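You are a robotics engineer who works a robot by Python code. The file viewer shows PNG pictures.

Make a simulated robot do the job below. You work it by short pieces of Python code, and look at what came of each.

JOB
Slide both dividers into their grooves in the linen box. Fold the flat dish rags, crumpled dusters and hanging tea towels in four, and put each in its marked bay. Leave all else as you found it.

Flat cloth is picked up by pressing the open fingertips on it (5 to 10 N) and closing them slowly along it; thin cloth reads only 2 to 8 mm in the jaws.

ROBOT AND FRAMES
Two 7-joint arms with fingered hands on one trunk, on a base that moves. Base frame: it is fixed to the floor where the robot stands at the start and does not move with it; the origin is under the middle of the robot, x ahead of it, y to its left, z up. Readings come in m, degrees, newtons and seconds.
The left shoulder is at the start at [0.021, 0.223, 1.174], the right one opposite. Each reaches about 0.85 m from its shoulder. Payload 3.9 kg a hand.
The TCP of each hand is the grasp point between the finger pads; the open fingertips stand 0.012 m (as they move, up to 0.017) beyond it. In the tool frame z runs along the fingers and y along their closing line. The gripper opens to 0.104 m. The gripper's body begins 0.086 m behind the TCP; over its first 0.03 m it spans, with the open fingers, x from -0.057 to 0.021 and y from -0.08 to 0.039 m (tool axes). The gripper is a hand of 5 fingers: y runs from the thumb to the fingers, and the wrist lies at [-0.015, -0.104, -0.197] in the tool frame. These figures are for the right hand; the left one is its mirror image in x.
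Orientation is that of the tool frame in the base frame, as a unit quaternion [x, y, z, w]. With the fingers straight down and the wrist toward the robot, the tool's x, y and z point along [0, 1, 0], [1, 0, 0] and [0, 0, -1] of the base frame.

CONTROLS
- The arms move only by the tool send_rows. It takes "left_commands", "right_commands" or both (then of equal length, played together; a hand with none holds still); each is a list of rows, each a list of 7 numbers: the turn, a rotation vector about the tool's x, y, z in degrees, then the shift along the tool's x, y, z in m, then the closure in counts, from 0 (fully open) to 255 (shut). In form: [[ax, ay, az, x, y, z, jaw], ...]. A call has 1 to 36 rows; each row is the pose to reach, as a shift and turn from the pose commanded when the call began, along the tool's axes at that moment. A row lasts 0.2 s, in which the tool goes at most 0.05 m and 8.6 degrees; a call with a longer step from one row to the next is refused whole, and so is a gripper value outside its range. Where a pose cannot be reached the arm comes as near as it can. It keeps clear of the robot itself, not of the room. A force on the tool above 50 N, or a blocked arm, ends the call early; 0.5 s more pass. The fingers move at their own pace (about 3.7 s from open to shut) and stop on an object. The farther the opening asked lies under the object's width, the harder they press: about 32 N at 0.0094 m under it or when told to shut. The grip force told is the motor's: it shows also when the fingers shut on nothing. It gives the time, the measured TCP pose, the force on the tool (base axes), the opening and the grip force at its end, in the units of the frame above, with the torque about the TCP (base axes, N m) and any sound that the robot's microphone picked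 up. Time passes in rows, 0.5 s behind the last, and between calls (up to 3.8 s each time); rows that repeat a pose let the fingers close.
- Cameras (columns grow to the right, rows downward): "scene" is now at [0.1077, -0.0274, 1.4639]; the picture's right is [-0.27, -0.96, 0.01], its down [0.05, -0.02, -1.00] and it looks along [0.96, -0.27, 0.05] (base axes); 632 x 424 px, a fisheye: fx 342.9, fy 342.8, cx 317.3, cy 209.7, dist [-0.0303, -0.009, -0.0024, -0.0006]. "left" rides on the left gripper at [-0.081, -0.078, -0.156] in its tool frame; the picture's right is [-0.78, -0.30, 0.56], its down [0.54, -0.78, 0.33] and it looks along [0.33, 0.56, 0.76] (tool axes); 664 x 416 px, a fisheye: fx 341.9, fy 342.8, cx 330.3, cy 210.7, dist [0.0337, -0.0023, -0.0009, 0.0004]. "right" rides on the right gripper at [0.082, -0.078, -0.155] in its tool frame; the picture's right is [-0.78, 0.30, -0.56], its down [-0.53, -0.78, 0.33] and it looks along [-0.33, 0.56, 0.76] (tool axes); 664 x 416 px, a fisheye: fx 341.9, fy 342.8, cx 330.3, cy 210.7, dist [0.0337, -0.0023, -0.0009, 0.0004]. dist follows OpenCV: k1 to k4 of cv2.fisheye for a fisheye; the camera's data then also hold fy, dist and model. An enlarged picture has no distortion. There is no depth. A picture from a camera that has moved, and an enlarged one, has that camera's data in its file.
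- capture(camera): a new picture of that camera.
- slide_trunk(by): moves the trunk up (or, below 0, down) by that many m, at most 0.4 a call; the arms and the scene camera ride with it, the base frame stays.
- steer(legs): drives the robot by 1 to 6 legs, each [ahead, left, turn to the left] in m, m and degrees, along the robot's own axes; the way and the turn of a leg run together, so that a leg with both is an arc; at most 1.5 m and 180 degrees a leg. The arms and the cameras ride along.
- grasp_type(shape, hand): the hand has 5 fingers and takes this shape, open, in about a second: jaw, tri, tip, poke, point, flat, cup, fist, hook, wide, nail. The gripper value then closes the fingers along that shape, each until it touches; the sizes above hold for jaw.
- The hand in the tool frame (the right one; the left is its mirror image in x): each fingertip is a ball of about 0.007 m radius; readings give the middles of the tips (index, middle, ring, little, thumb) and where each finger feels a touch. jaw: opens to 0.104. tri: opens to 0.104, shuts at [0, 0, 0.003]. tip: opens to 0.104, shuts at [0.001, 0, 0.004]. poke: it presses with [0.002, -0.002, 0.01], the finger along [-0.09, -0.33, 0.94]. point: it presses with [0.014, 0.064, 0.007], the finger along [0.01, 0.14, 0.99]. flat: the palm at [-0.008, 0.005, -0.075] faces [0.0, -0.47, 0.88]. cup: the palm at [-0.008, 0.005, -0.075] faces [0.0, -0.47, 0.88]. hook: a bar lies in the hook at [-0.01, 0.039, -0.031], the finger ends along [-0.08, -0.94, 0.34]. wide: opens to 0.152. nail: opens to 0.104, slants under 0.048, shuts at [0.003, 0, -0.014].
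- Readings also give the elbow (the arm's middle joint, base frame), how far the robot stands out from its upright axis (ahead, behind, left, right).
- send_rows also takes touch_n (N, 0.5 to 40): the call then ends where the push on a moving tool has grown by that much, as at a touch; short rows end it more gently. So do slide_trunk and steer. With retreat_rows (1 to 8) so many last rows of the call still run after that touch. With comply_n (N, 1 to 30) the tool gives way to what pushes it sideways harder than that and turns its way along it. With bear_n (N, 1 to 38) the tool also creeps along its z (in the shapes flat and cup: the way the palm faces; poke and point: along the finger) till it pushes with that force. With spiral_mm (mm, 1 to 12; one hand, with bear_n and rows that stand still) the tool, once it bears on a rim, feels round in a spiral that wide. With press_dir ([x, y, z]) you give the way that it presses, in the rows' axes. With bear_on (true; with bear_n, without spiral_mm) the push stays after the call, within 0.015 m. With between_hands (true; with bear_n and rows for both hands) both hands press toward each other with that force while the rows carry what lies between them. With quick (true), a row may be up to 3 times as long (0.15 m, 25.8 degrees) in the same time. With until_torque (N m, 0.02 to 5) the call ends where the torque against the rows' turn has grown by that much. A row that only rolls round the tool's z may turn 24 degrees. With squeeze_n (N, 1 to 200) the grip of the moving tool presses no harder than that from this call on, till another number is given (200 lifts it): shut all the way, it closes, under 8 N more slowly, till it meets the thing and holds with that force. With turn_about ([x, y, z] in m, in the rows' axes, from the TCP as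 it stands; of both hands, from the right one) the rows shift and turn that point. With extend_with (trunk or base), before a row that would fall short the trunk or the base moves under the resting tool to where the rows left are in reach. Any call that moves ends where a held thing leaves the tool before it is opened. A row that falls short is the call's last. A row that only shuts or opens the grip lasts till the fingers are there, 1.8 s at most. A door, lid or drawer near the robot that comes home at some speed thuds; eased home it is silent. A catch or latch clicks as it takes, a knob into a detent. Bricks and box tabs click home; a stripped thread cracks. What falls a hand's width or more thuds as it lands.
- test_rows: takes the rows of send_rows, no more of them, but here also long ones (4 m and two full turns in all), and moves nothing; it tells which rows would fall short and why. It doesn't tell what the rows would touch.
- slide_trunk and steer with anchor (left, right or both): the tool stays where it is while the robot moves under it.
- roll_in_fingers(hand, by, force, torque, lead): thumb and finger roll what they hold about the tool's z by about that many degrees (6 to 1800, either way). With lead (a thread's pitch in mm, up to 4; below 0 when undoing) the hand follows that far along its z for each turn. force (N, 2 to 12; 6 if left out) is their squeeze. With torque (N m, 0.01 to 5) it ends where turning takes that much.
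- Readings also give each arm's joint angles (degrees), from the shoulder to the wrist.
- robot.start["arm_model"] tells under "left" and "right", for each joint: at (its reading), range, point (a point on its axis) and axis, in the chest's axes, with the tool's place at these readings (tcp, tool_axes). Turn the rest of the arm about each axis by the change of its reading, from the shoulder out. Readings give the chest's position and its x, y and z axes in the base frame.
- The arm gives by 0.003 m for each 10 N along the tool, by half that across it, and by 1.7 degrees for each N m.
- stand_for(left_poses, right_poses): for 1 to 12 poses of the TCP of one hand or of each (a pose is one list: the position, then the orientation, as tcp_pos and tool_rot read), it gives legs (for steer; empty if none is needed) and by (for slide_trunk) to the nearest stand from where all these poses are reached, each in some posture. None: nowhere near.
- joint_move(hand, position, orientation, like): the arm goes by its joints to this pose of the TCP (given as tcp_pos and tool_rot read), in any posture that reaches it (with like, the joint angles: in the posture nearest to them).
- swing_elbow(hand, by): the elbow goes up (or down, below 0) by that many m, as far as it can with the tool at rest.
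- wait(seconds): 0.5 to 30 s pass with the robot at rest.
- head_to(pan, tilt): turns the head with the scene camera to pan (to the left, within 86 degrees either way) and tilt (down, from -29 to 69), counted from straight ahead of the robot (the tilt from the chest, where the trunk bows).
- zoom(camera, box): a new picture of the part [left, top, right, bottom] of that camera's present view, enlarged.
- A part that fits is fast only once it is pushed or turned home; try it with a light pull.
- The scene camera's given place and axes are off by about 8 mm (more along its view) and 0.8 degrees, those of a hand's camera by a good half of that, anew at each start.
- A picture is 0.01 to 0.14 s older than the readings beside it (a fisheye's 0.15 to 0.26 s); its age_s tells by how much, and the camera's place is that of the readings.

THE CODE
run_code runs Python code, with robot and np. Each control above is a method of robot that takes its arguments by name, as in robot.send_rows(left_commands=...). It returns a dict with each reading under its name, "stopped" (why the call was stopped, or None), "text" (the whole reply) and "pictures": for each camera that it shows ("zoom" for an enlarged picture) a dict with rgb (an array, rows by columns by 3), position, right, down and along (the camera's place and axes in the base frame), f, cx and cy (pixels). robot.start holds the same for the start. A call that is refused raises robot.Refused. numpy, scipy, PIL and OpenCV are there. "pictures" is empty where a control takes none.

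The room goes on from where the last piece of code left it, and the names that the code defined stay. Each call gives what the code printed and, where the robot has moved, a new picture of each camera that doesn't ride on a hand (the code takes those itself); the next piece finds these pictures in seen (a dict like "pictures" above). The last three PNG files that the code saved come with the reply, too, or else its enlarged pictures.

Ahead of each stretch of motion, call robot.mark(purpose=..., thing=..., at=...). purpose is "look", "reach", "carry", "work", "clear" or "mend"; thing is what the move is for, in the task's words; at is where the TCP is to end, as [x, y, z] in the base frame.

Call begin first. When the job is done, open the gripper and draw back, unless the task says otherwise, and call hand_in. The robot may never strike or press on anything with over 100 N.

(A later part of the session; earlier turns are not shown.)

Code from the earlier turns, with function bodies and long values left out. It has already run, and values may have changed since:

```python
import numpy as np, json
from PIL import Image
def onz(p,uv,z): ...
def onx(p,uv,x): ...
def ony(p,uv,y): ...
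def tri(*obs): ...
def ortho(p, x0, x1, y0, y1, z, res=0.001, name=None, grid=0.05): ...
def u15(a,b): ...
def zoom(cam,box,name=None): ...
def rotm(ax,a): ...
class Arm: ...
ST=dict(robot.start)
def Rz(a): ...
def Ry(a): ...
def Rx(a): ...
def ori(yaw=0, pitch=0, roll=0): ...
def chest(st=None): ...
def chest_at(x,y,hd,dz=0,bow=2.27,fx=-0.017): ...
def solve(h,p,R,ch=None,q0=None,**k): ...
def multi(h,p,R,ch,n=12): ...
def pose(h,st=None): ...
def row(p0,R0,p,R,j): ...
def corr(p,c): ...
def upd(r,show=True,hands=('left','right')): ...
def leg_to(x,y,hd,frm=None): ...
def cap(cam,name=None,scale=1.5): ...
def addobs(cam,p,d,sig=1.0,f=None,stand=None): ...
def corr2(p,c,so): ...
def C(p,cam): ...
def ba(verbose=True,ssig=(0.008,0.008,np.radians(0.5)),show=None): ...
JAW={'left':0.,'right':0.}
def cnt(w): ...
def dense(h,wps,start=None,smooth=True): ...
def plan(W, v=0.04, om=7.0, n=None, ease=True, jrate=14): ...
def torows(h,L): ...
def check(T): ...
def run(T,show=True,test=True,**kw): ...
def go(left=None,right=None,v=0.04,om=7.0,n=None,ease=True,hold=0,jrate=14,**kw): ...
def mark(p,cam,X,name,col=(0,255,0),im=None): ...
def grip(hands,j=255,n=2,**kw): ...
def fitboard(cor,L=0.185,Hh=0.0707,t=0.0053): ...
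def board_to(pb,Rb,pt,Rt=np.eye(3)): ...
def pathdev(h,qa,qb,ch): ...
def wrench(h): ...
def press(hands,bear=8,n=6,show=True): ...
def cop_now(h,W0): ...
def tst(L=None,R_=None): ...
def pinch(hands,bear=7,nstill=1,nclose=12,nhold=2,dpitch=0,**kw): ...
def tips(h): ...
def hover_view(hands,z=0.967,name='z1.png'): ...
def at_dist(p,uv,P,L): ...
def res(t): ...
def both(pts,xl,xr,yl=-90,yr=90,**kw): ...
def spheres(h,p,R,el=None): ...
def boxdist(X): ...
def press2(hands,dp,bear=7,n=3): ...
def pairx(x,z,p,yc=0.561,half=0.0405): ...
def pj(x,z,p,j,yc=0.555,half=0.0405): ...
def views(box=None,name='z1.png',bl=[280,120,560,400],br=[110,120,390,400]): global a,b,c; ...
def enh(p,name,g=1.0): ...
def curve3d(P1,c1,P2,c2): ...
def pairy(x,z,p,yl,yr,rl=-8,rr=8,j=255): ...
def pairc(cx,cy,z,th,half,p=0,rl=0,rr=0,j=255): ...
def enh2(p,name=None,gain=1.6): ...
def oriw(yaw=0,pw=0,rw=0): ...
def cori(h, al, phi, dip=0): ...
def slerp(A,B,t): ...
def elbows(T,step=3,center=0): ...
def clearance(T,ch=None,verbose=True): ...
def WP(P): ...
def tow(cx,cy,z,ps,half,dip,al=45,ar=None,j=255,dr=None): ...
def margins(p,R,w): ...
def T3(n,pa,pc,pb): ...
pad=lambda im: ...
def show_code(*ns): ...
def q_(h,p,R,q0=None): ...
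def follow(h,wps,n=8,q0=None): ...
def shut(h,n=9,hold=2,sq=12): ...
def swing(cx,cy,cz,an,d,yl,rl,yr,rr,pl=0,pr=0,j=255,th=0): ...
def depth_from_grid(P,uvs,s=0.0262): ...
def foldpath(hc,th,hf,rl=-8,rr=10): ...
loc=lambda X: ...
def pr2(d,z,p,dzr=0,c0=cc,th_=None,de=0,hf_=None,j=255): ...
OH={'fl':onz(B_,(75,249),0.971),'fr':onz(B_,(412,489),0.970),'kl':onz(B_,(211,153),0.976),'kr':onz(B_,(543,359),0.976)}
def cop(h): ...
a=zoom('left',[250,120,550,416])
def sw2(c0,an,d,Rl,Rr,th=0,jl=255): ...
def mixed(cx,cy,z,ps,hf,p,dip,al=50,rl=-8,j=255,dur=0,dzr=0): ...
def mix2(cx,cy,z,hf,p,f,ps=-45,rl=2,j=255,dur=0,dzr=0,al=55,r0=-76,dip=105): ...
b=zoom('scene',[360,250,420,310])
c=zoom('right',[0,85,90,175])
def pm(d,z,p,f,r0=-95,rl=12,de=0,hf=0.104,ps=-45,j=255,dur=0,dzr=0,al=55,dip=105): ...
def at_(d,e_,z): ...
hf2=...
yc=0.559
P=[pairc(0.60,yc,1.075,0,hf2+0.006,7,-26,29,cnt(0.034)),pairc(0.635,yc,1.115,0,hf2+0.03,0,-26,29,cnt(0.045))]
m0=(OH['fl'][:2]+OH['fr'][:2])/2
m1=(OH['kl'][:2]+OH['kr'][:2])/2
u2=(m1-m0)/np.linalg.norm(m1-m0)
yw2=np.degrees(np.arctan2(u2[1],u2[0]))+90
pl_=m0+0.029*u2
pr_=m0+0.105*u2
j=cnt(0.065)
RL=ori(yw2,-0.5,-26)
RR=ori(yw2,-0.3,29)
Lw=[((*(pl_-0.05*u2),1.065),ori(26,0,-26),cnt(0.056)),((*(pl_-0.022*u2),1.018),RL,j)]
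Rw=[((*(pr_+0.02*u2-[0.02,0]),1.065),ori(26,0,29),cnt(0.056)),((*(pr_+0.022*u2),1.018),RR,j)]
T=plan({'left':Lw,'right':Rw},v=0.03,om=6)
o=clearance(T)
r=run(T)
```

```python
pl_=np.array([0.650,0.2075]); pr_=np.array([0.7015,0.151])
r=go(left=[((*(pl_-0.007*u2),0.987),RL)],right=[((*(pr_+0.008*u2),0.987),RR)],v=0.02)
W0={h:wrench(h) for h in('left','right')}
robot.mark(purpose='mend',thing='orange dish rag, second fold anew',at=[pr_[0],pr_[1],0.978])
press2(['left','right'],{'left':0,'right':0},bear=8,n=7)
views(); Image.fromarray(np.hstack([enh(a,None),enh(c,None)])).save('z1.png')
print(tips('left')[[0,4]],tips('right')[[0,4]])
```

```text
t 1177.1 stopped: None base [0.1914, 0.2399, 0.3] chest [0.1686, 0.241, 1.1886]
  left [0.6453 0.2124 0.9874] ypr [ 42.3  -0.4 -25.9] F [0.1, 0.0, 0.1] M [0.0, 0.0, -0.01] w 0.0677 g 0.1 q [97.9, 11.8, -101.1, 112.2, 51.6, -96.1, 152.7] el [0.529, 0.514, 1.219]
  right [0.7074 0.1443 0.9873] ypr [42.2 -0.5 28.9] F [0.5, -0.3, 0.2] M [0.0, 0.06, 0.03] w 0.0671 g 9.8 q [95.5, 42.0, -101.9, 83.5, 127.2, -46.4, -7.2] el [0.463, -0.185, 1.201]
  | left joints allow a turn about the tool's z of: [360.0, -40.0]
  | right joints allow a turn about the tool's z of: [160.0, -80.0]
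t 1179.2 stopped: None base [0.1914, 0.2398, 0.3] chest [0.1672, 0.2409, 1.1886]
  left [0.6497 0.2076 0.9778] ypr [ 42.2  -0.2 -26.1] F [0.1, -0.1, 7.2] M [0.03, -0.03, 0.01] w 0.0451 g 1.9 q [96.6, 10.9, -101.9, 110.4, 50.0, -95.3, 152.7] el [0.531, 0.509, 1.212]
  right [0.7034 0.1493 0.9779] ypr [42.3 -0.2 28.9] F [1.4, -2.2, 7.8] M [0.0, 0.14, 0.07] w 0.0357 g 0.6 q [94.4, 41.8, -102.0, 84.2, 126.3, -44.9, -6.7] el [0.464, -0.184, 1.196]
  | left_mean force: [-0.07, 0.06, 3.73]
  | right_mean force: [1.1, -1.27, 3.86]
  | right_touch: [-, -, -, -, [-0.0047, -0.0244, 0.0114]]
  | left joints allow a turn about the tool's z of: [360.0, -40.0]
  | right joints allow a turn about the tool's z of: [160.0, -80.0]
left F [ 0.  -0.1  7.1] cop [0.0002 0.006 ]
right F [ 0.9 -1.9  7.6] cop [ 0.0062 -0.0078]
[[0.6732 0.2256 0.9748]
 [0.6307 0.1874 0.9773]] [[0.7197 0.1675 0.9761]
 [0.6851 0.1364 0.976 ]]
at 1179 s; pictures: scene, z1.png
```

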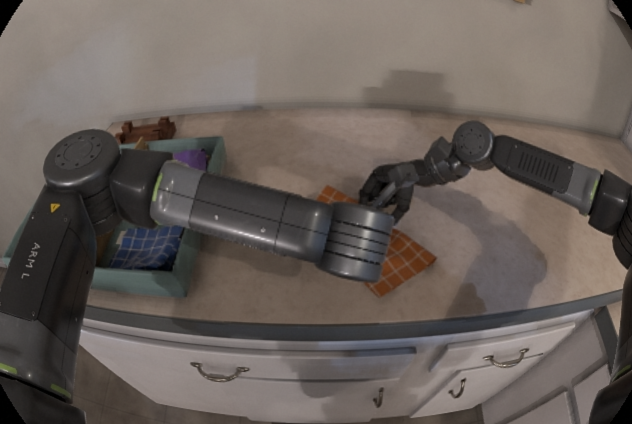

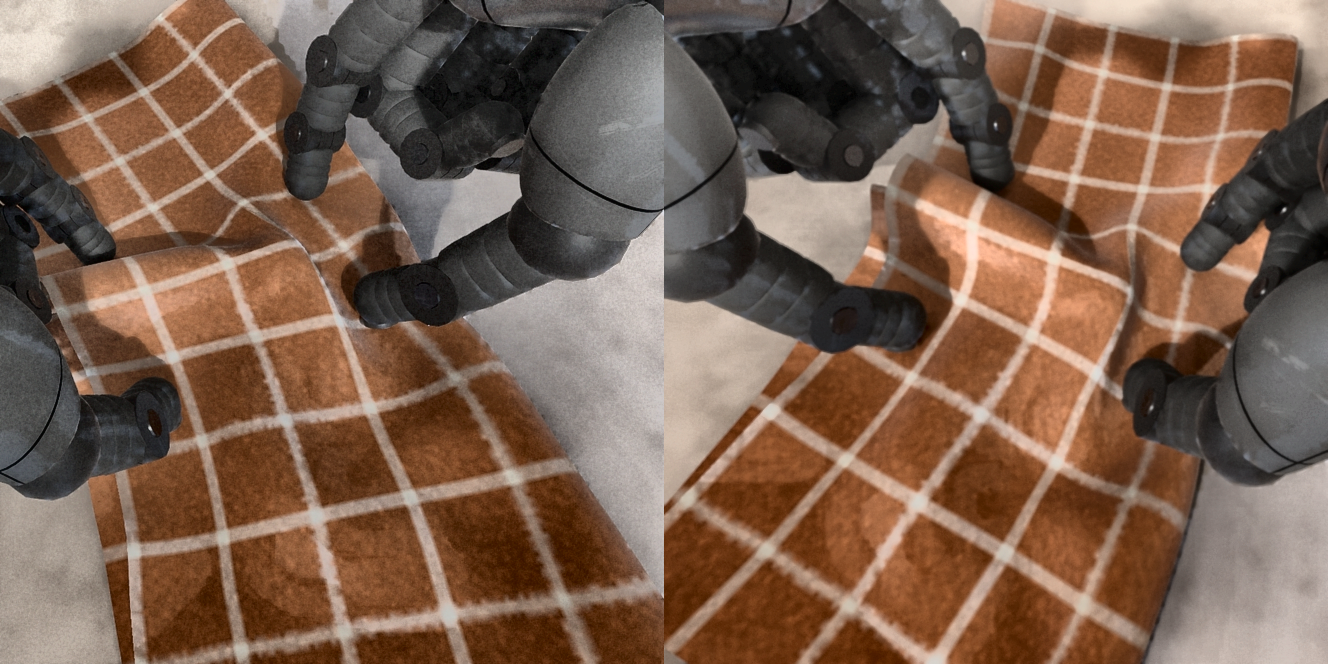

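```python
for h in('left','right'): JAW[h]=cnt(ST[h+'_gripper_width']-0.002)
r=pinch(['left','right'],bear=8,nstill=1,nclose=9,nhold=2,dpitch={'left':0.12,'right':-0.15},squeeze_n=15)
views(); Image.fromarray(np.hstack([enh(a,None),enh(c,None)])).save('z0.png')
ok=all(0.003<ST[h+'_gripper_width']<0.022 for h in('left','right')) and not r['stopped']
gap=[ST[h+'_fingertips'][0][1]-ST[h+'_fingertips'][4][1] for h in('left','right')]; print(gap)
if ok and min(gap)>0.0138:
    pl_,pr_=pose('left')[0],pose('right')[0]; c2=(pl_+pr_)/2; hf2=np.linalg.norm(pl_-pr_)/2+0.001; print(hf2)
    P=[pairc(c2[0],c2[1],1.04,42.3,hf2,0,-26,29),pairc(c2[0]+0.01,c2[1]+0.02,1.12,30,hf2,0,-26,29),pairc(0.76,0.265,1.18,0,hf2,0,-26,29)]
    T=plan(WP(P),v=0.026,om=5); o=clearance(T); r=run(T)
    views([240,60,390,210]); Image.fromarray(np.hstack([enh(a,None),enh(c,None)])).save('z1.png'); enh(b,'b.png')
```

```text
t 1184.8 stopped: None base [0.1914, 0.2399, 0.3] chest [0.1663, 0.2413, 1.1886]
  left [0.6495 0.2072 0.9762] ypr [ 42.3  -0.3 -26.2] F [-1.3, 1.1, 8.5] M [-0.03, 0.03, 0.01] w 0.0116 g 14.5 q [96.3, 10.8, -101.9, 110.2, 49.7, -95.1, 152.5] el [0.531, 0.508, 1.21]
  right [0.7019 0.1504 0.9769] ypr [42.6 -0.1 28.7] F [0.0, -1.7, 8.7] M [0.02, 0.1, 0.05] w 0.009 g 14.9 q [94.1, 41.8, -101.7, 84.5, 125.9, -44.8, -6.9] el [0.464, -0.184, 1.195]
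  | left_mean force: [-0.35, 0.05, 8.19]
  | right_mean force: [0.69, -1.14, 8.15]
  | right_touch: [-, -, -, -, [-0.0032, -0.0089, 0.0099]]
  | left joints allow a turn about the tool's z of: [360.0, -40.0]
  | right joints allow a turn about the tool's z of: [160.0, -80.0]
left tips [-0.003, 0.0082, 0.0017] [-0.0033, -0.0076, 0.0011]
right tips [0.0009, 0.0075, 0.0027] [0.0019, -0.0072, 0.0022]
[0.0158, 0.0147]
0.03964094331146691
rows 14 hands 0.030 (row 0, spheres 11/11) box 0.131 (row 0) top 0.038 wall 0.322 ik 0.0000
t 1188.9 stopped: None base [0.1914, 0.2399, 0.3] chest [0.1688, 0.2425, 1.188]
  left [0.7607 0.3047 1.1748] ypr [  0.1   0.1 -26.1] F [0.2, 0.0, -0.1] M [0.01, 0.03, -0.01] w 0.0103 g 15.2 q [105.0, 34.5, -80.7, 88.8, 81.1, -67.0, 66.9] el [0.479, 0.635, 1.255]
  right [0.7604 0.2266 1.1737] ypr [ 0.1 -0.1 28.8] F [0.0, -0.4, 0.2] M [0.02, 0.06, -0.01] w 0.0097 g 6.8 q [129.7, 25.7, -118.7, 87.6, 104.2, -40.8, 71.1] el [0.452, -0.106, 1.366]
  | left joints allow a turn about the tool's z of: [110.0, -100.0]
  | right joints allow a turn about the tool's z of: [100.0, -110.0]
at 1190 s; pictures: scene, z0.png, z1.png, b.png
```

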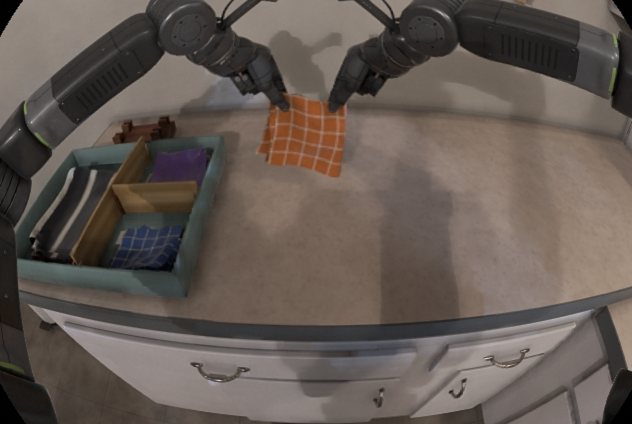

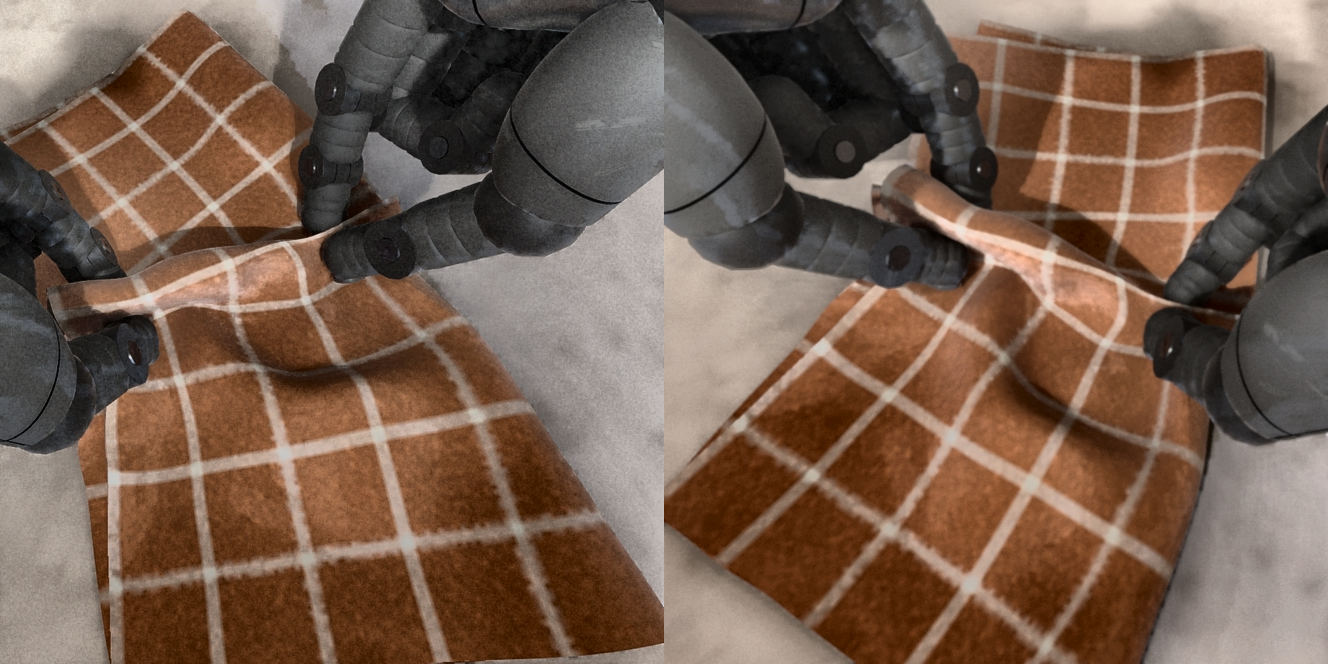

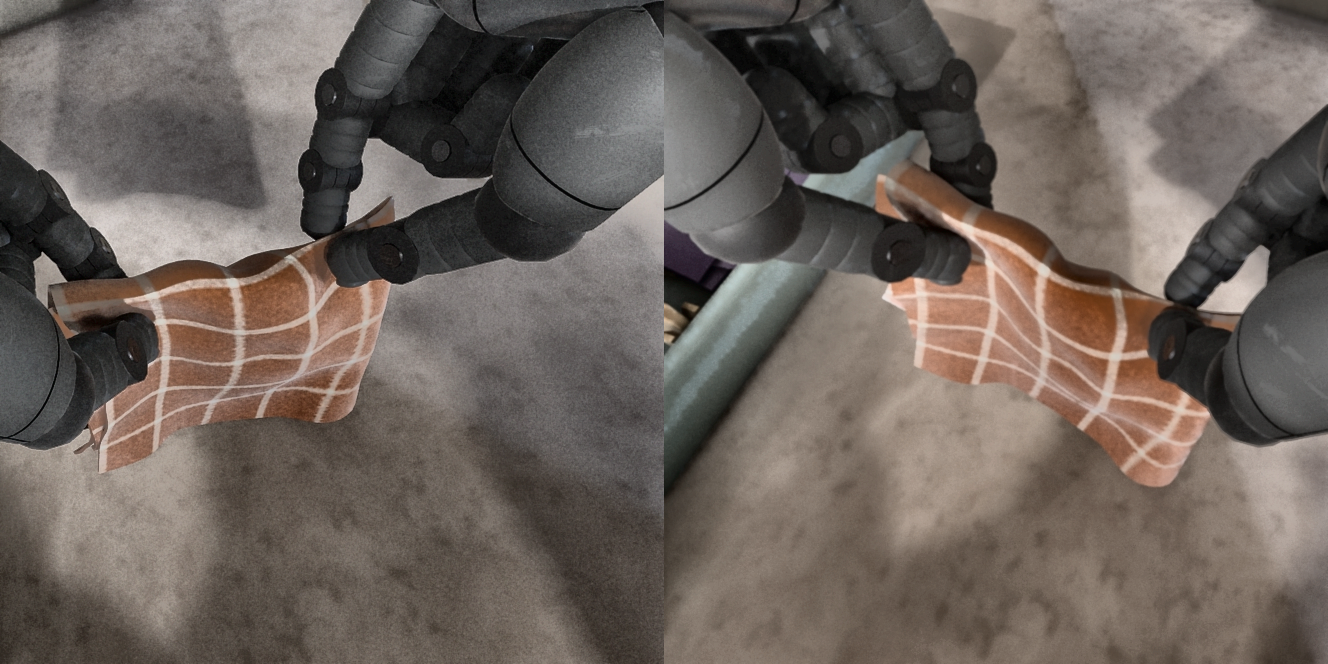

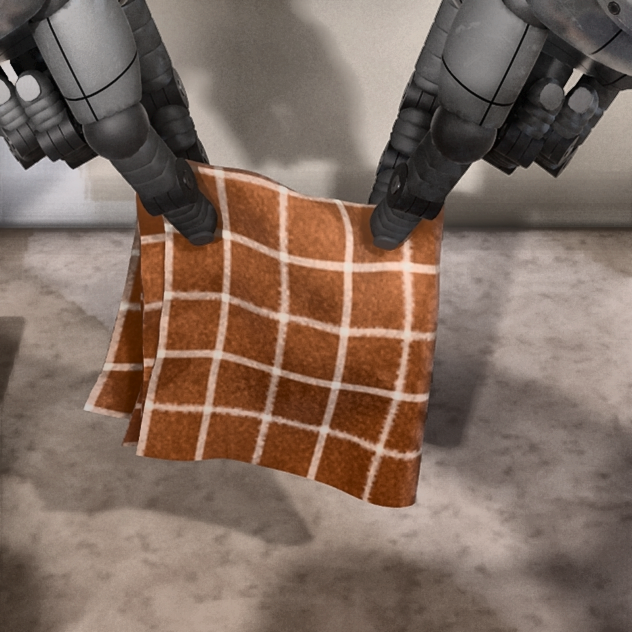

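```python
robot.mark(purpose='carry',thing='orange dish rag to the DISH RAGS bay',at=[0.606,0.517,1.045])
r=upd(robot.steer(legs=[leg_to(0.195,0.53,0)])); assert not r['stopped']
yc=0.556
def pq(x,z,p,j=255,hf_=None,dz=0.008,dx=-0.004):
    L,R_=pairc(x,yc,z,0,hf2 if hf_ is None else hf_,p,-26,29,j); return L,(R_[0]+[dx,0,dz],R_[1],R_[2])
path=[(0.765,1.148,0),(0.733,1.113,4),(0.684,1.081,10),(0.638,1.058,14),(0.610,1.041,15)]
P=[pq(*w) for w in path]
T=plan(WP(P),v=0.022); o=clearance(T); assert o[:,3].min()>0.01; r=run(T)
views([240,150,380,290]); Image.fromarray(np.hstack([enh(a,None),enh(c,None)])).save('z1.png'); enh(b,'b.png')
```

```text
t 1192.7 stopped: None base [0.1919, 0.5387, -0.2] chest [0.1731, 0.5381, 1.188]
  left [0.765  0.5991 1.1747] ypr [  0.    0.1 -26.2] F [0.0, -0.1, -0.1] M [0.02, -0.02, 0.0] w 0.0103 g 15.0 q [105.0, 34.5, -80.7, 88.8, 81.1, -67.0, 66.9] el [0.484, 0.929, 1.255]
  right [0.7653 0.5213 1.174 ] ypr [-0.1 -0.1 28.7] F [0.2, -0.7, 0.1] M [0.07, 0.06, 0.03] w 0.0097 g 6.6 q [129.7, 25.6, -118.6, 87.4, 104.2, -40.9, 71.0] el [0.456, 0.188, 1.366]
rows 12 hands 0.030 (row 0, spheres 11/11) box 0.022 (row 11) top 0.088 wall 0.317 ik 0.0000
t 1195.8 stopped: None base [0.1919, 0.5387, -0.2] chest [0.1719, 0.5372, 1.1875]
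  left [0.6101 0.5945 1.041 ] ypr [ -0.1  14.9 -25.9] F [0.0, 0.0, 0.0] M [0.01, 0.01, 0.01] w 0.0095 g 14.7 q [89.2, 49.5, -88.9, 138.5, 33.8, -69.1, 105.0] el [0.439, 0.996, 1.177]
  right [0.6061 0.5155 1.0493] ypr [-0.1 14.8 29. ] F [-0.1, -0.4, 0.1] M [0.04, 0.05, 0.01] w 0.0097 g 6.6 q [119.7, 37.1, -120.3, 137.3, 29.6, -58.0, 134.2] el [0.455, 0.13, 1.306]
  | left joints allow a turn about the tool's z of: [70.0, -80.0]
  | right joints allow a turn about the tool's z of: [70.0, -360.0]
at 1197 s; pictures: scene, z1.png, b.png
```

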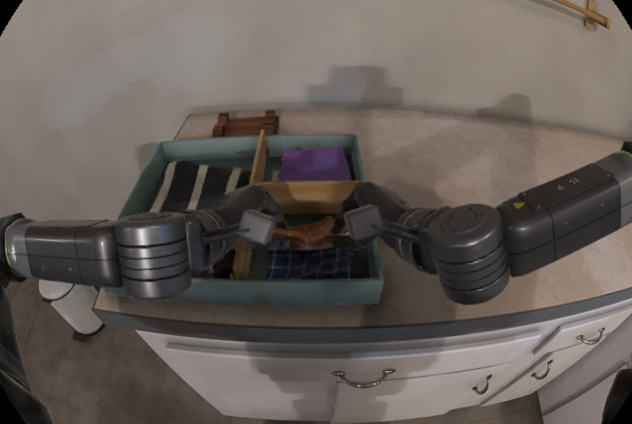

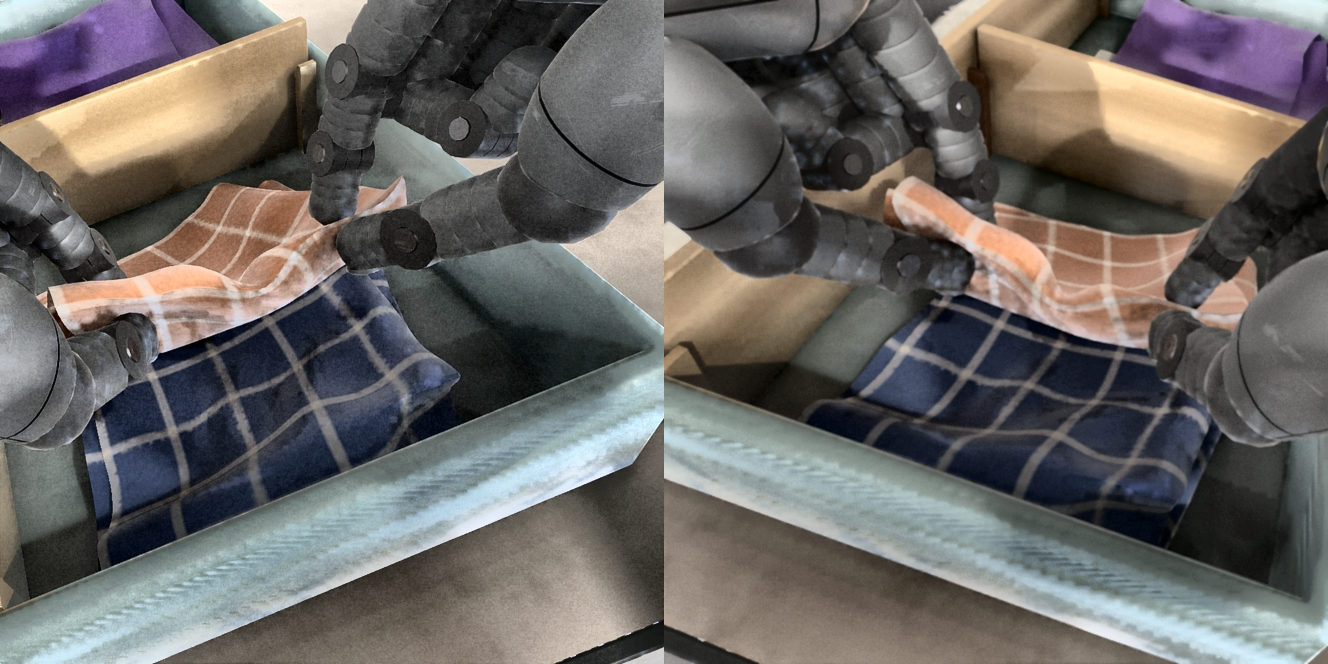

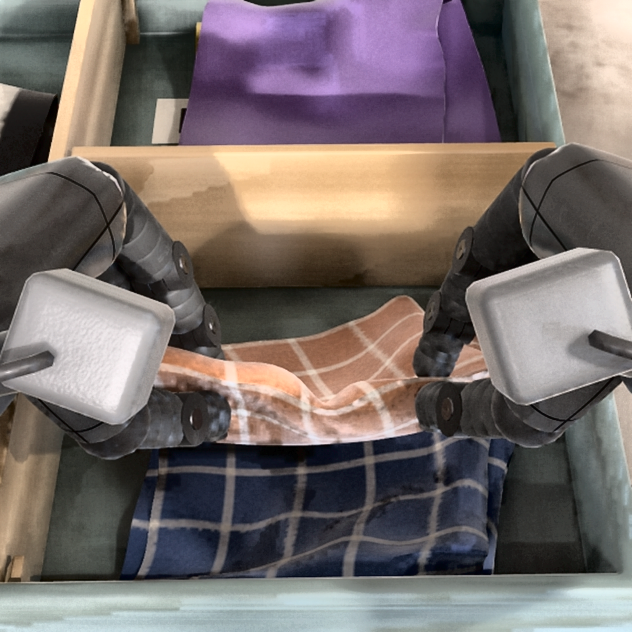

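```python
A_,C_,B_=C(a,'left'),C(c,'right'),C(b,'scene'); T3('hemR',(218,184),(1205-664,228),(402,296)); print(onz(B_,(225,347),0.984))
P=[pq(0.606,1.035,15,dz=0.005),pq(0.606,1.036,15,cnt(0.012),dz=0.005),pq(0.604,1.044,13,cnt(0.026),dz=0.005)]
T=plan(WP(P),v=0.012,om=4); o=clearance(T); assert o[:,3].min()>0.008
robot.mark(purpose='clear',thing='orange dish rag',at=[0.62,0.50,1.115])
r=run(T)
views([240,150,380,290],bl=[280,130,580,400],br=[90,130,390,400]); Image.fromarray(np.hstack([enh(a,None),enh(c,None)])).save('z1.png'); enh(b,'b.png')
```

```text
hemR [0.7077 0.5262 0.9879] [0.0004, 0.0018, 0.0021]
[0.6855 0.5939 0.984 ]
rows 8 hands 0.031 (row 0, spheres 11/11) box 0.016 (row 1) top 0.082 wall 0.484 ik 0.0000
t 1198.9 stopped: None base [0.1919, 0.5387, -0.2] chest [0.1717, 0.5372, 1.1875]
  left [0.6039 0.596  1.0435] ypr [ -0.1  13.1 -25.9] F [0.0, -0.3, -0.1] M [0.01, -0.01, 0.02] w 0.0229 g 0.0 q [89.9, 49.9, -87.9, 138.9, 37.2, -69.5, 104.5] el [0.437, 0.998, 1.18]
  right [0.599  0.5166 1.049 ] ypr [ 0.2 13.3 29. ] F [-0.2, -0.4, 0.1] M [0.04, 0.04, 0.0] w 0.0265 g 0.1 q [120.1, 37.4, -119.8, 137.8, 31.9, -57.3, 133.3] el [0.454, 0.129, 1.307]
  | left joints allow a turn about the tool's z of: [50.0, -80.0]
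  | right joints allow a turn about the tool's z of: [70.0, -360.0]
at 1199 s; pictures: scene, z1.png, b.png
```

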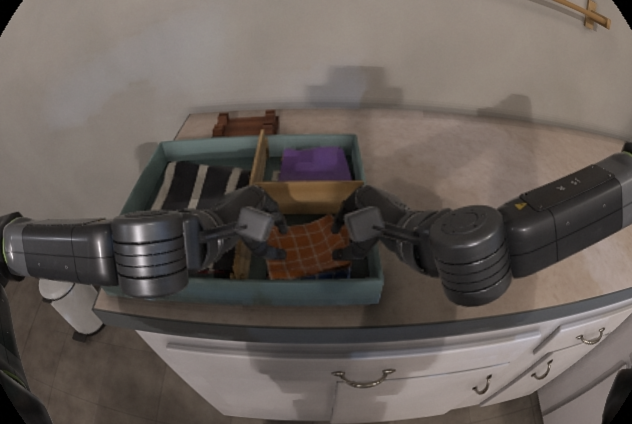

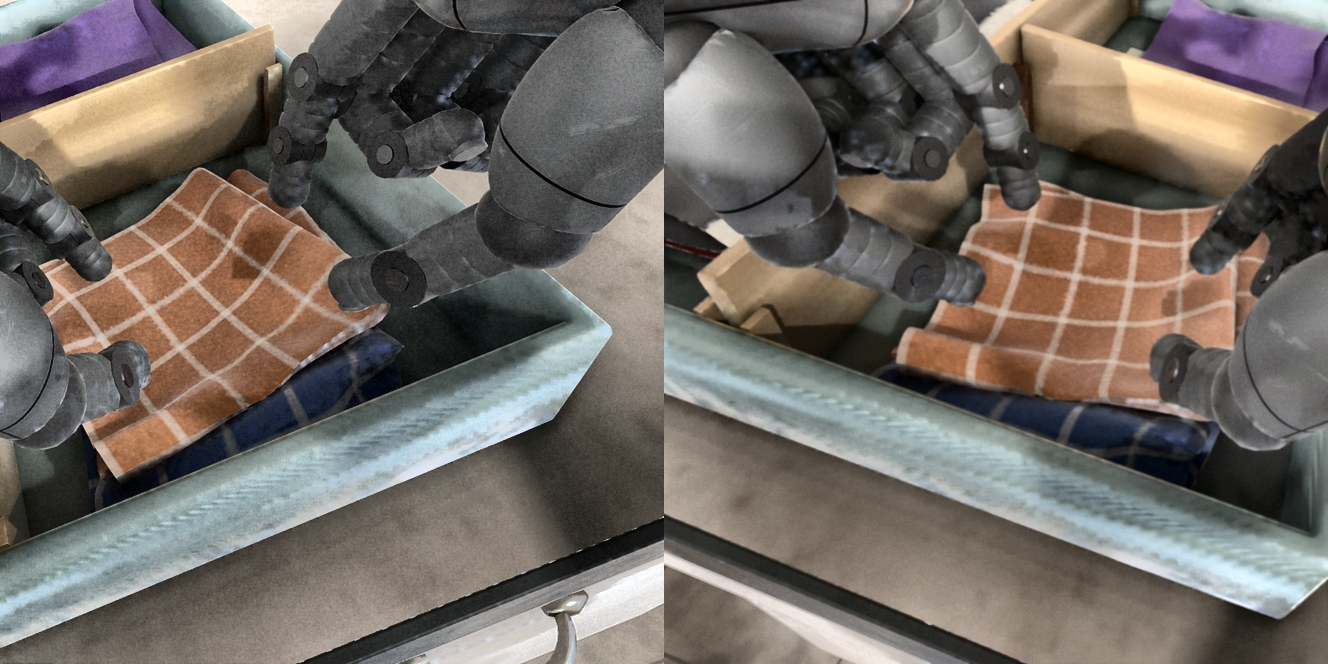

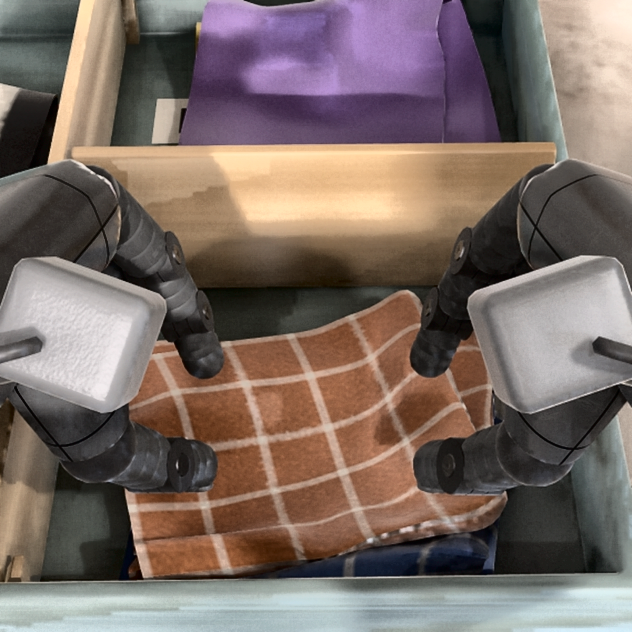

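```python
P=[pq(0.608,1.08,7,cnt(0.036),hf2+0.006,dz=0.003),pq(0.645,1.135,0,cnt(0.06),hf2+0.055,dz=0,dx=0)]
T=plan(WP(P),v=0.028,om=5); o=clearance(T); assert o[:,3].min()>0.008
r=run(T)
views([235,170,385,320],bl=[280,130,580,400],br=[90,130,390,400]); enh(b,'b.png')
a=cap('left'); c=cap('right')
o1=ortho(C(a,'left'),0.53,0.93,0.45,0.69,0.988,res=0.0005,name='o.png');o2=ortho(C(c,'right'),0.53,0.93,0.45,0.69,0.988,res=0.0005,name='o2.png')
Image.fromarray(np.hstack([np.array(Image.open('o.png')),np.array(Image.open('o2.png'))])).save('o.png')
```

```text
rows 8 hands 0.033 (row 0, spheres 11/11) box 0.031 (row 0) top 0.103 wall 0.437 ik 0.0000
t 1201.0 stopped: None base [0.1919, 0.5387, -0.2] chest [0.172, 0.5371, 1.1872]
  left [0.6443 0.6507 1.1354] ypr [ -0.1   0.  -26.2] F [0.0, -0.1, 0.3] M [0.03, 0.01, -0.02] w 0.0601 g 0.2 q [102.9, 54.6, -79.2, 120.2, 78.5, -68.6, 79.0] el [0.412, 1.015, 1.23]
  right [0.6461 0.4607 1.1353] ypr [-0.1 -0.2 29.2] F [0.1, -0.3, 0.3] M [0.01, 0.07, 0.0] w 0.0593 g 0.0 q [138.1, 44.6, -123.0, 119.8, 86.2, -40.9, 90.5] el [0.388, 0.096, 1.356]
  | left joints allow a turn about the tool's z of: [220.0, -150.0]
  | right joints allow a turn about the tool's z of: [140.0, -220.0]
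at 1201 s; pictures: scene, b.png, o2.png, o.png
```

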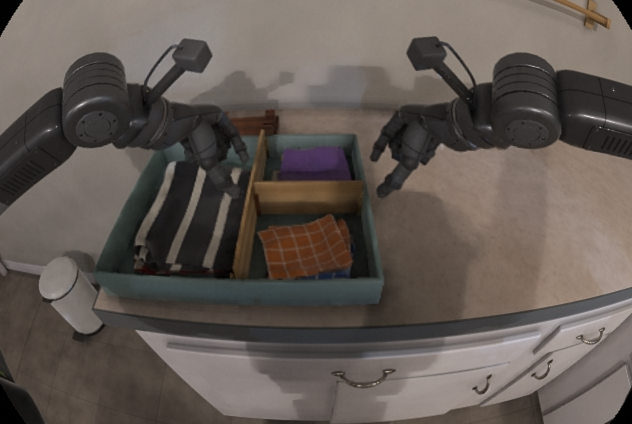

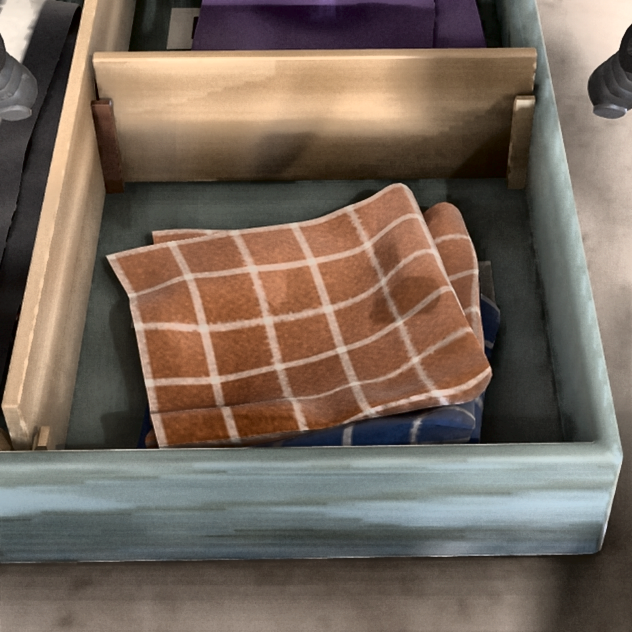

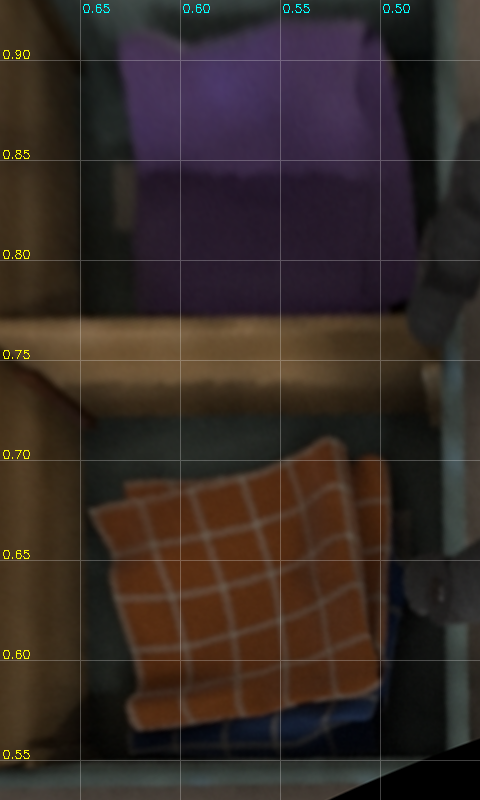

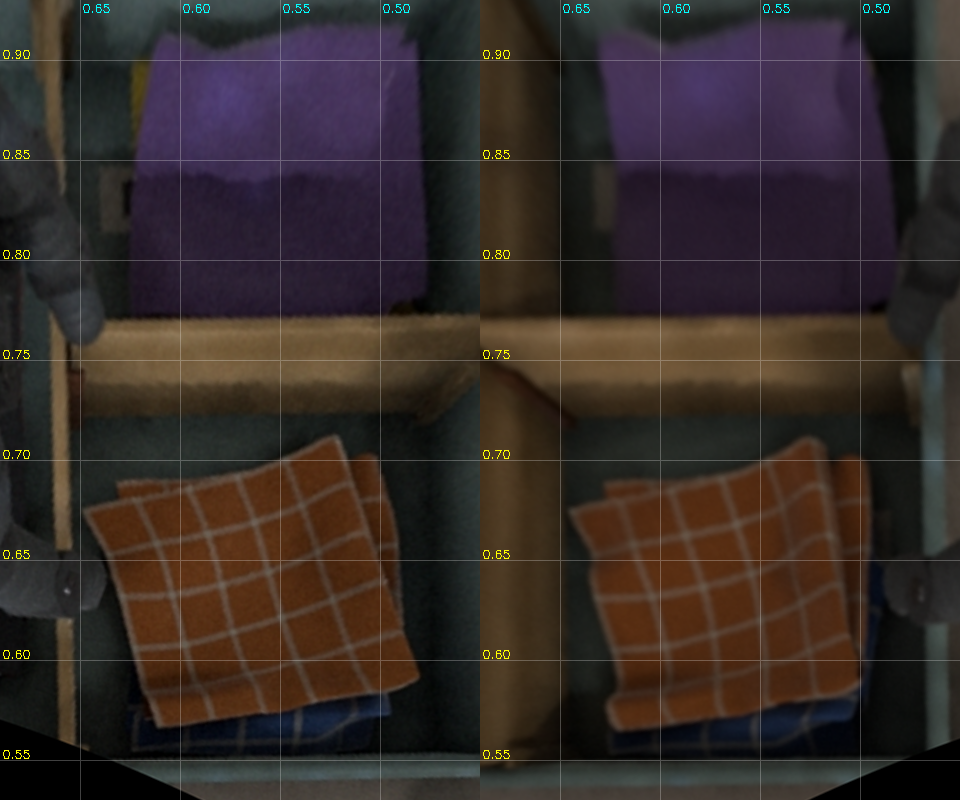

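```python
b=zoom('scene',[255,120,375,200]); enh(b,'b.png')
a=zoom('left',[280,60,480,260]); c=zoom('right',[170,60,370,260]); Image.fromarray(np.hstack([enh(a,None),enh(c,None)])).save('z1.png')
b2=zoom('scene',[85,110,285,310]); enh(b2,'b2.png')
```

```text
at 1201 s; pictures: b.png, z1.png, b2.png
```

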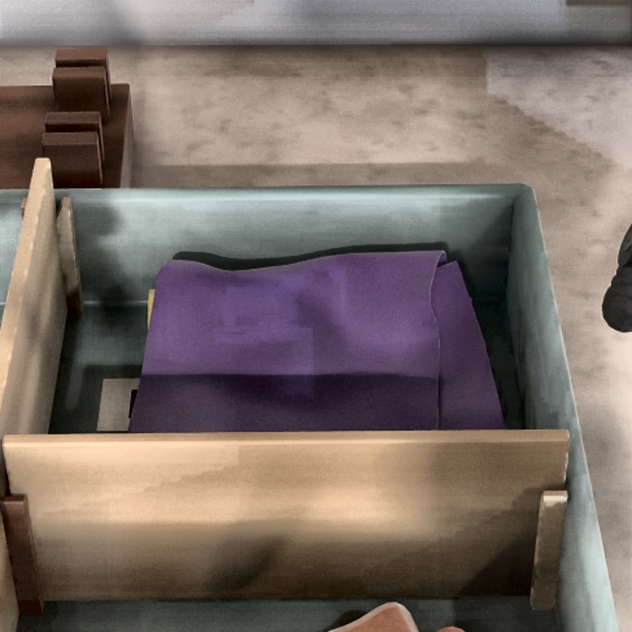

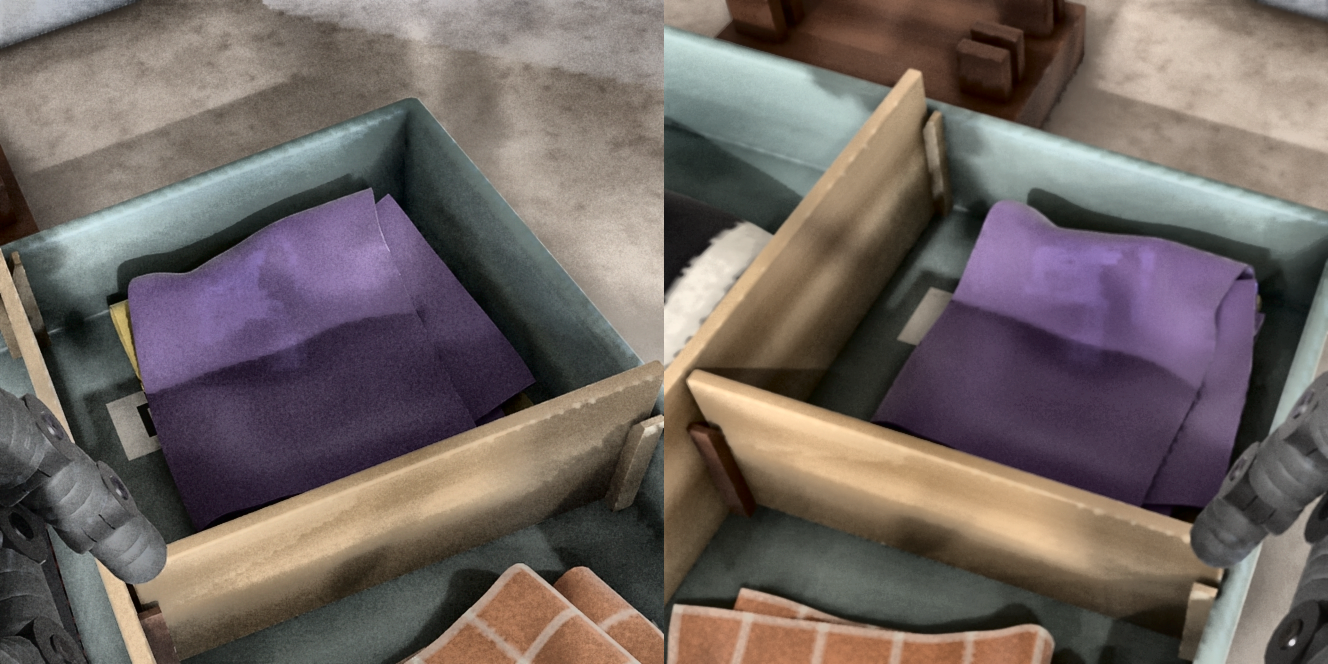

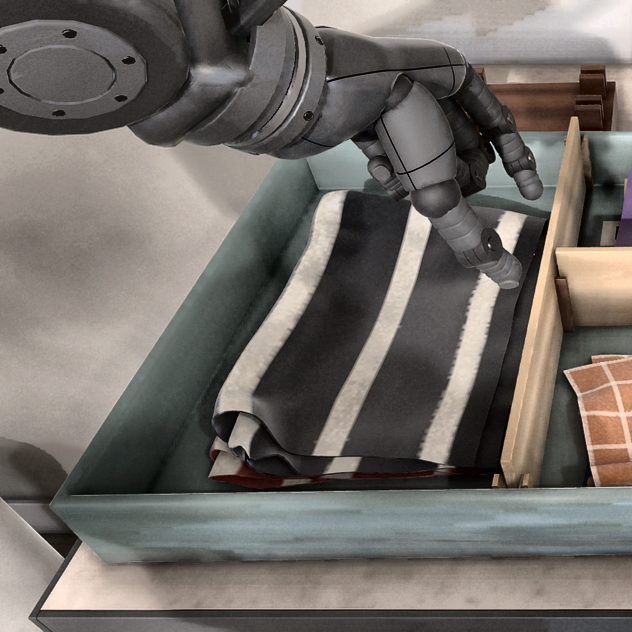

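```python
Lw=[((0.56,0.76,1.24),ori(0,0,-18),0)]; Rw=[((0.56,0.32,1.24),ori(0,0,18),0)]
T=plan({'left':Lw,'right':Rw},v=0.03,om=5); o=clearance(T); elbows(T,8); assert o[:,3].min()>0.03
robot.mark(purpose='clear',thing='linen box',at=[0.56,0.32,1.24])
r=run(T)
s=cap('scene','s.png',1.5); b=zoom('scene',[85,95,400,320]); enh(b,'b.png')
```

```text
rows 10 hands 0.153 (row 0, spheres 11/11) box 0.091 (row 0) top 0.191 wall 0.440 ik 0.0000
left
   0 [0.64  0.656 1.141] [104.  55. -79. 121.  80. -69.  78.] [0.409 1.019 1.232] 0.0
   8 [0.564 0.754 1.235] [118.  67. -70. 121.  99. -88.  65.] [0.337 1.056 1.255] 0.0
   9 [0.56 0.76 1.24] [119.  68. -70. 121. 100. -89.  64.] [0.334 1.057 1.256] 0.0
right
   0 [0.642 0.453 1.141] [ 139.   46. -123.  120.   88.  -42.   88.] [0.381 0.091 1.356] 0.0
   8 [0.565 0.327 1.235] [ 159.   65. -120.  121.  108.  -70.   61.] [0.279 0.025 1.326] 0.0
   9 [0.56 0.32 1.24] [ 160.   66. -119.  121.  109.  -72.   60.] [0.275 0.023 1.323] 0.0
t 1204.3 stopped: None base [0.1919, 0.5387, -0.2] chest [0.1709, 0.537, 1.1871]
  left [0.5598 0.7598 1.2399] ypr [  0.3   0.1 -18.2] F [0.2, -0.3, 0.0] M [0.03, 0.01, -0.01] w 0.1 g 0.0 q [119.2, 68.1, -70.4, 120.6, 99.9, -88.8, 64.0] el [0.332, 1.057, 1.257]
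  right [0.5598 0.32   1.2403] ypr [ 0.2  0.1 18. ] F [0.2, -0.3, 0.2] M [0.03, 0.06, 0.01] w 0.0975 g 0.1 q [150.8, 67.3, -107.6, 120.6, 106.6, -76.1, 61.5] el [0.29, 0.019, 1.307]
  | left joints allow a turn about the tool's z of: [150.0, -140.0]
  | right joints allow a turn about the tool's z of: [140.0, -160.0]
at 1205 s; pictures: scene, s.png, b.png
```

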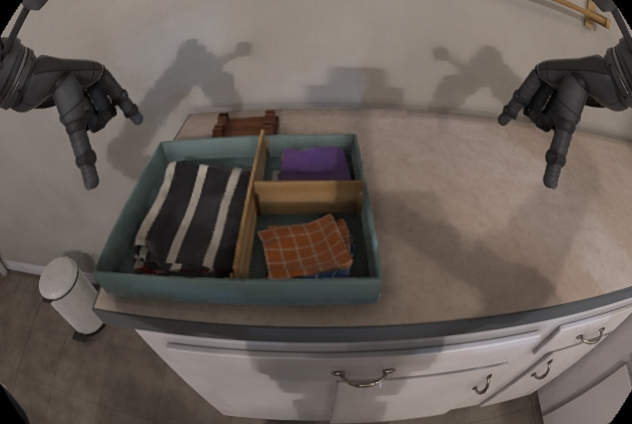

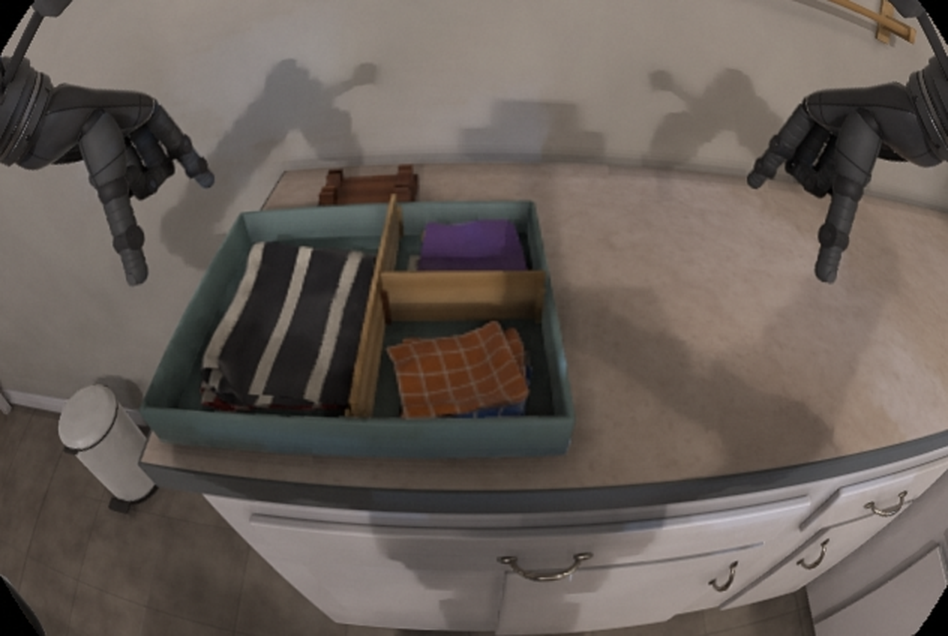

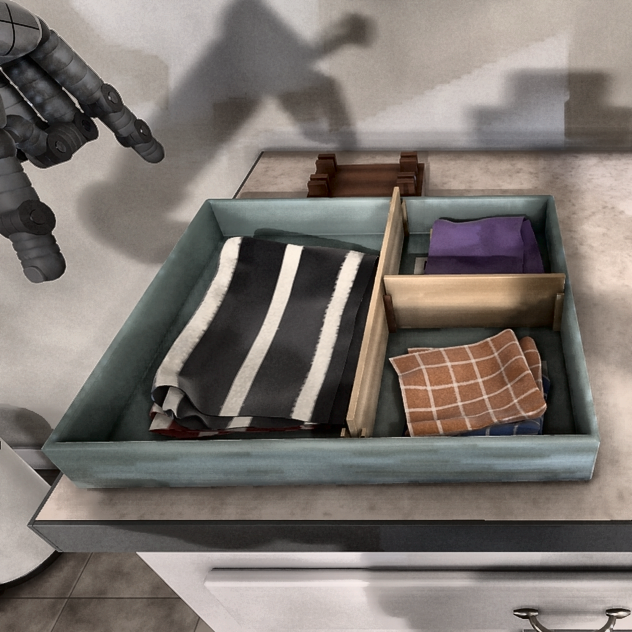

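Request:
hand_in()

```text
Handed in.
```

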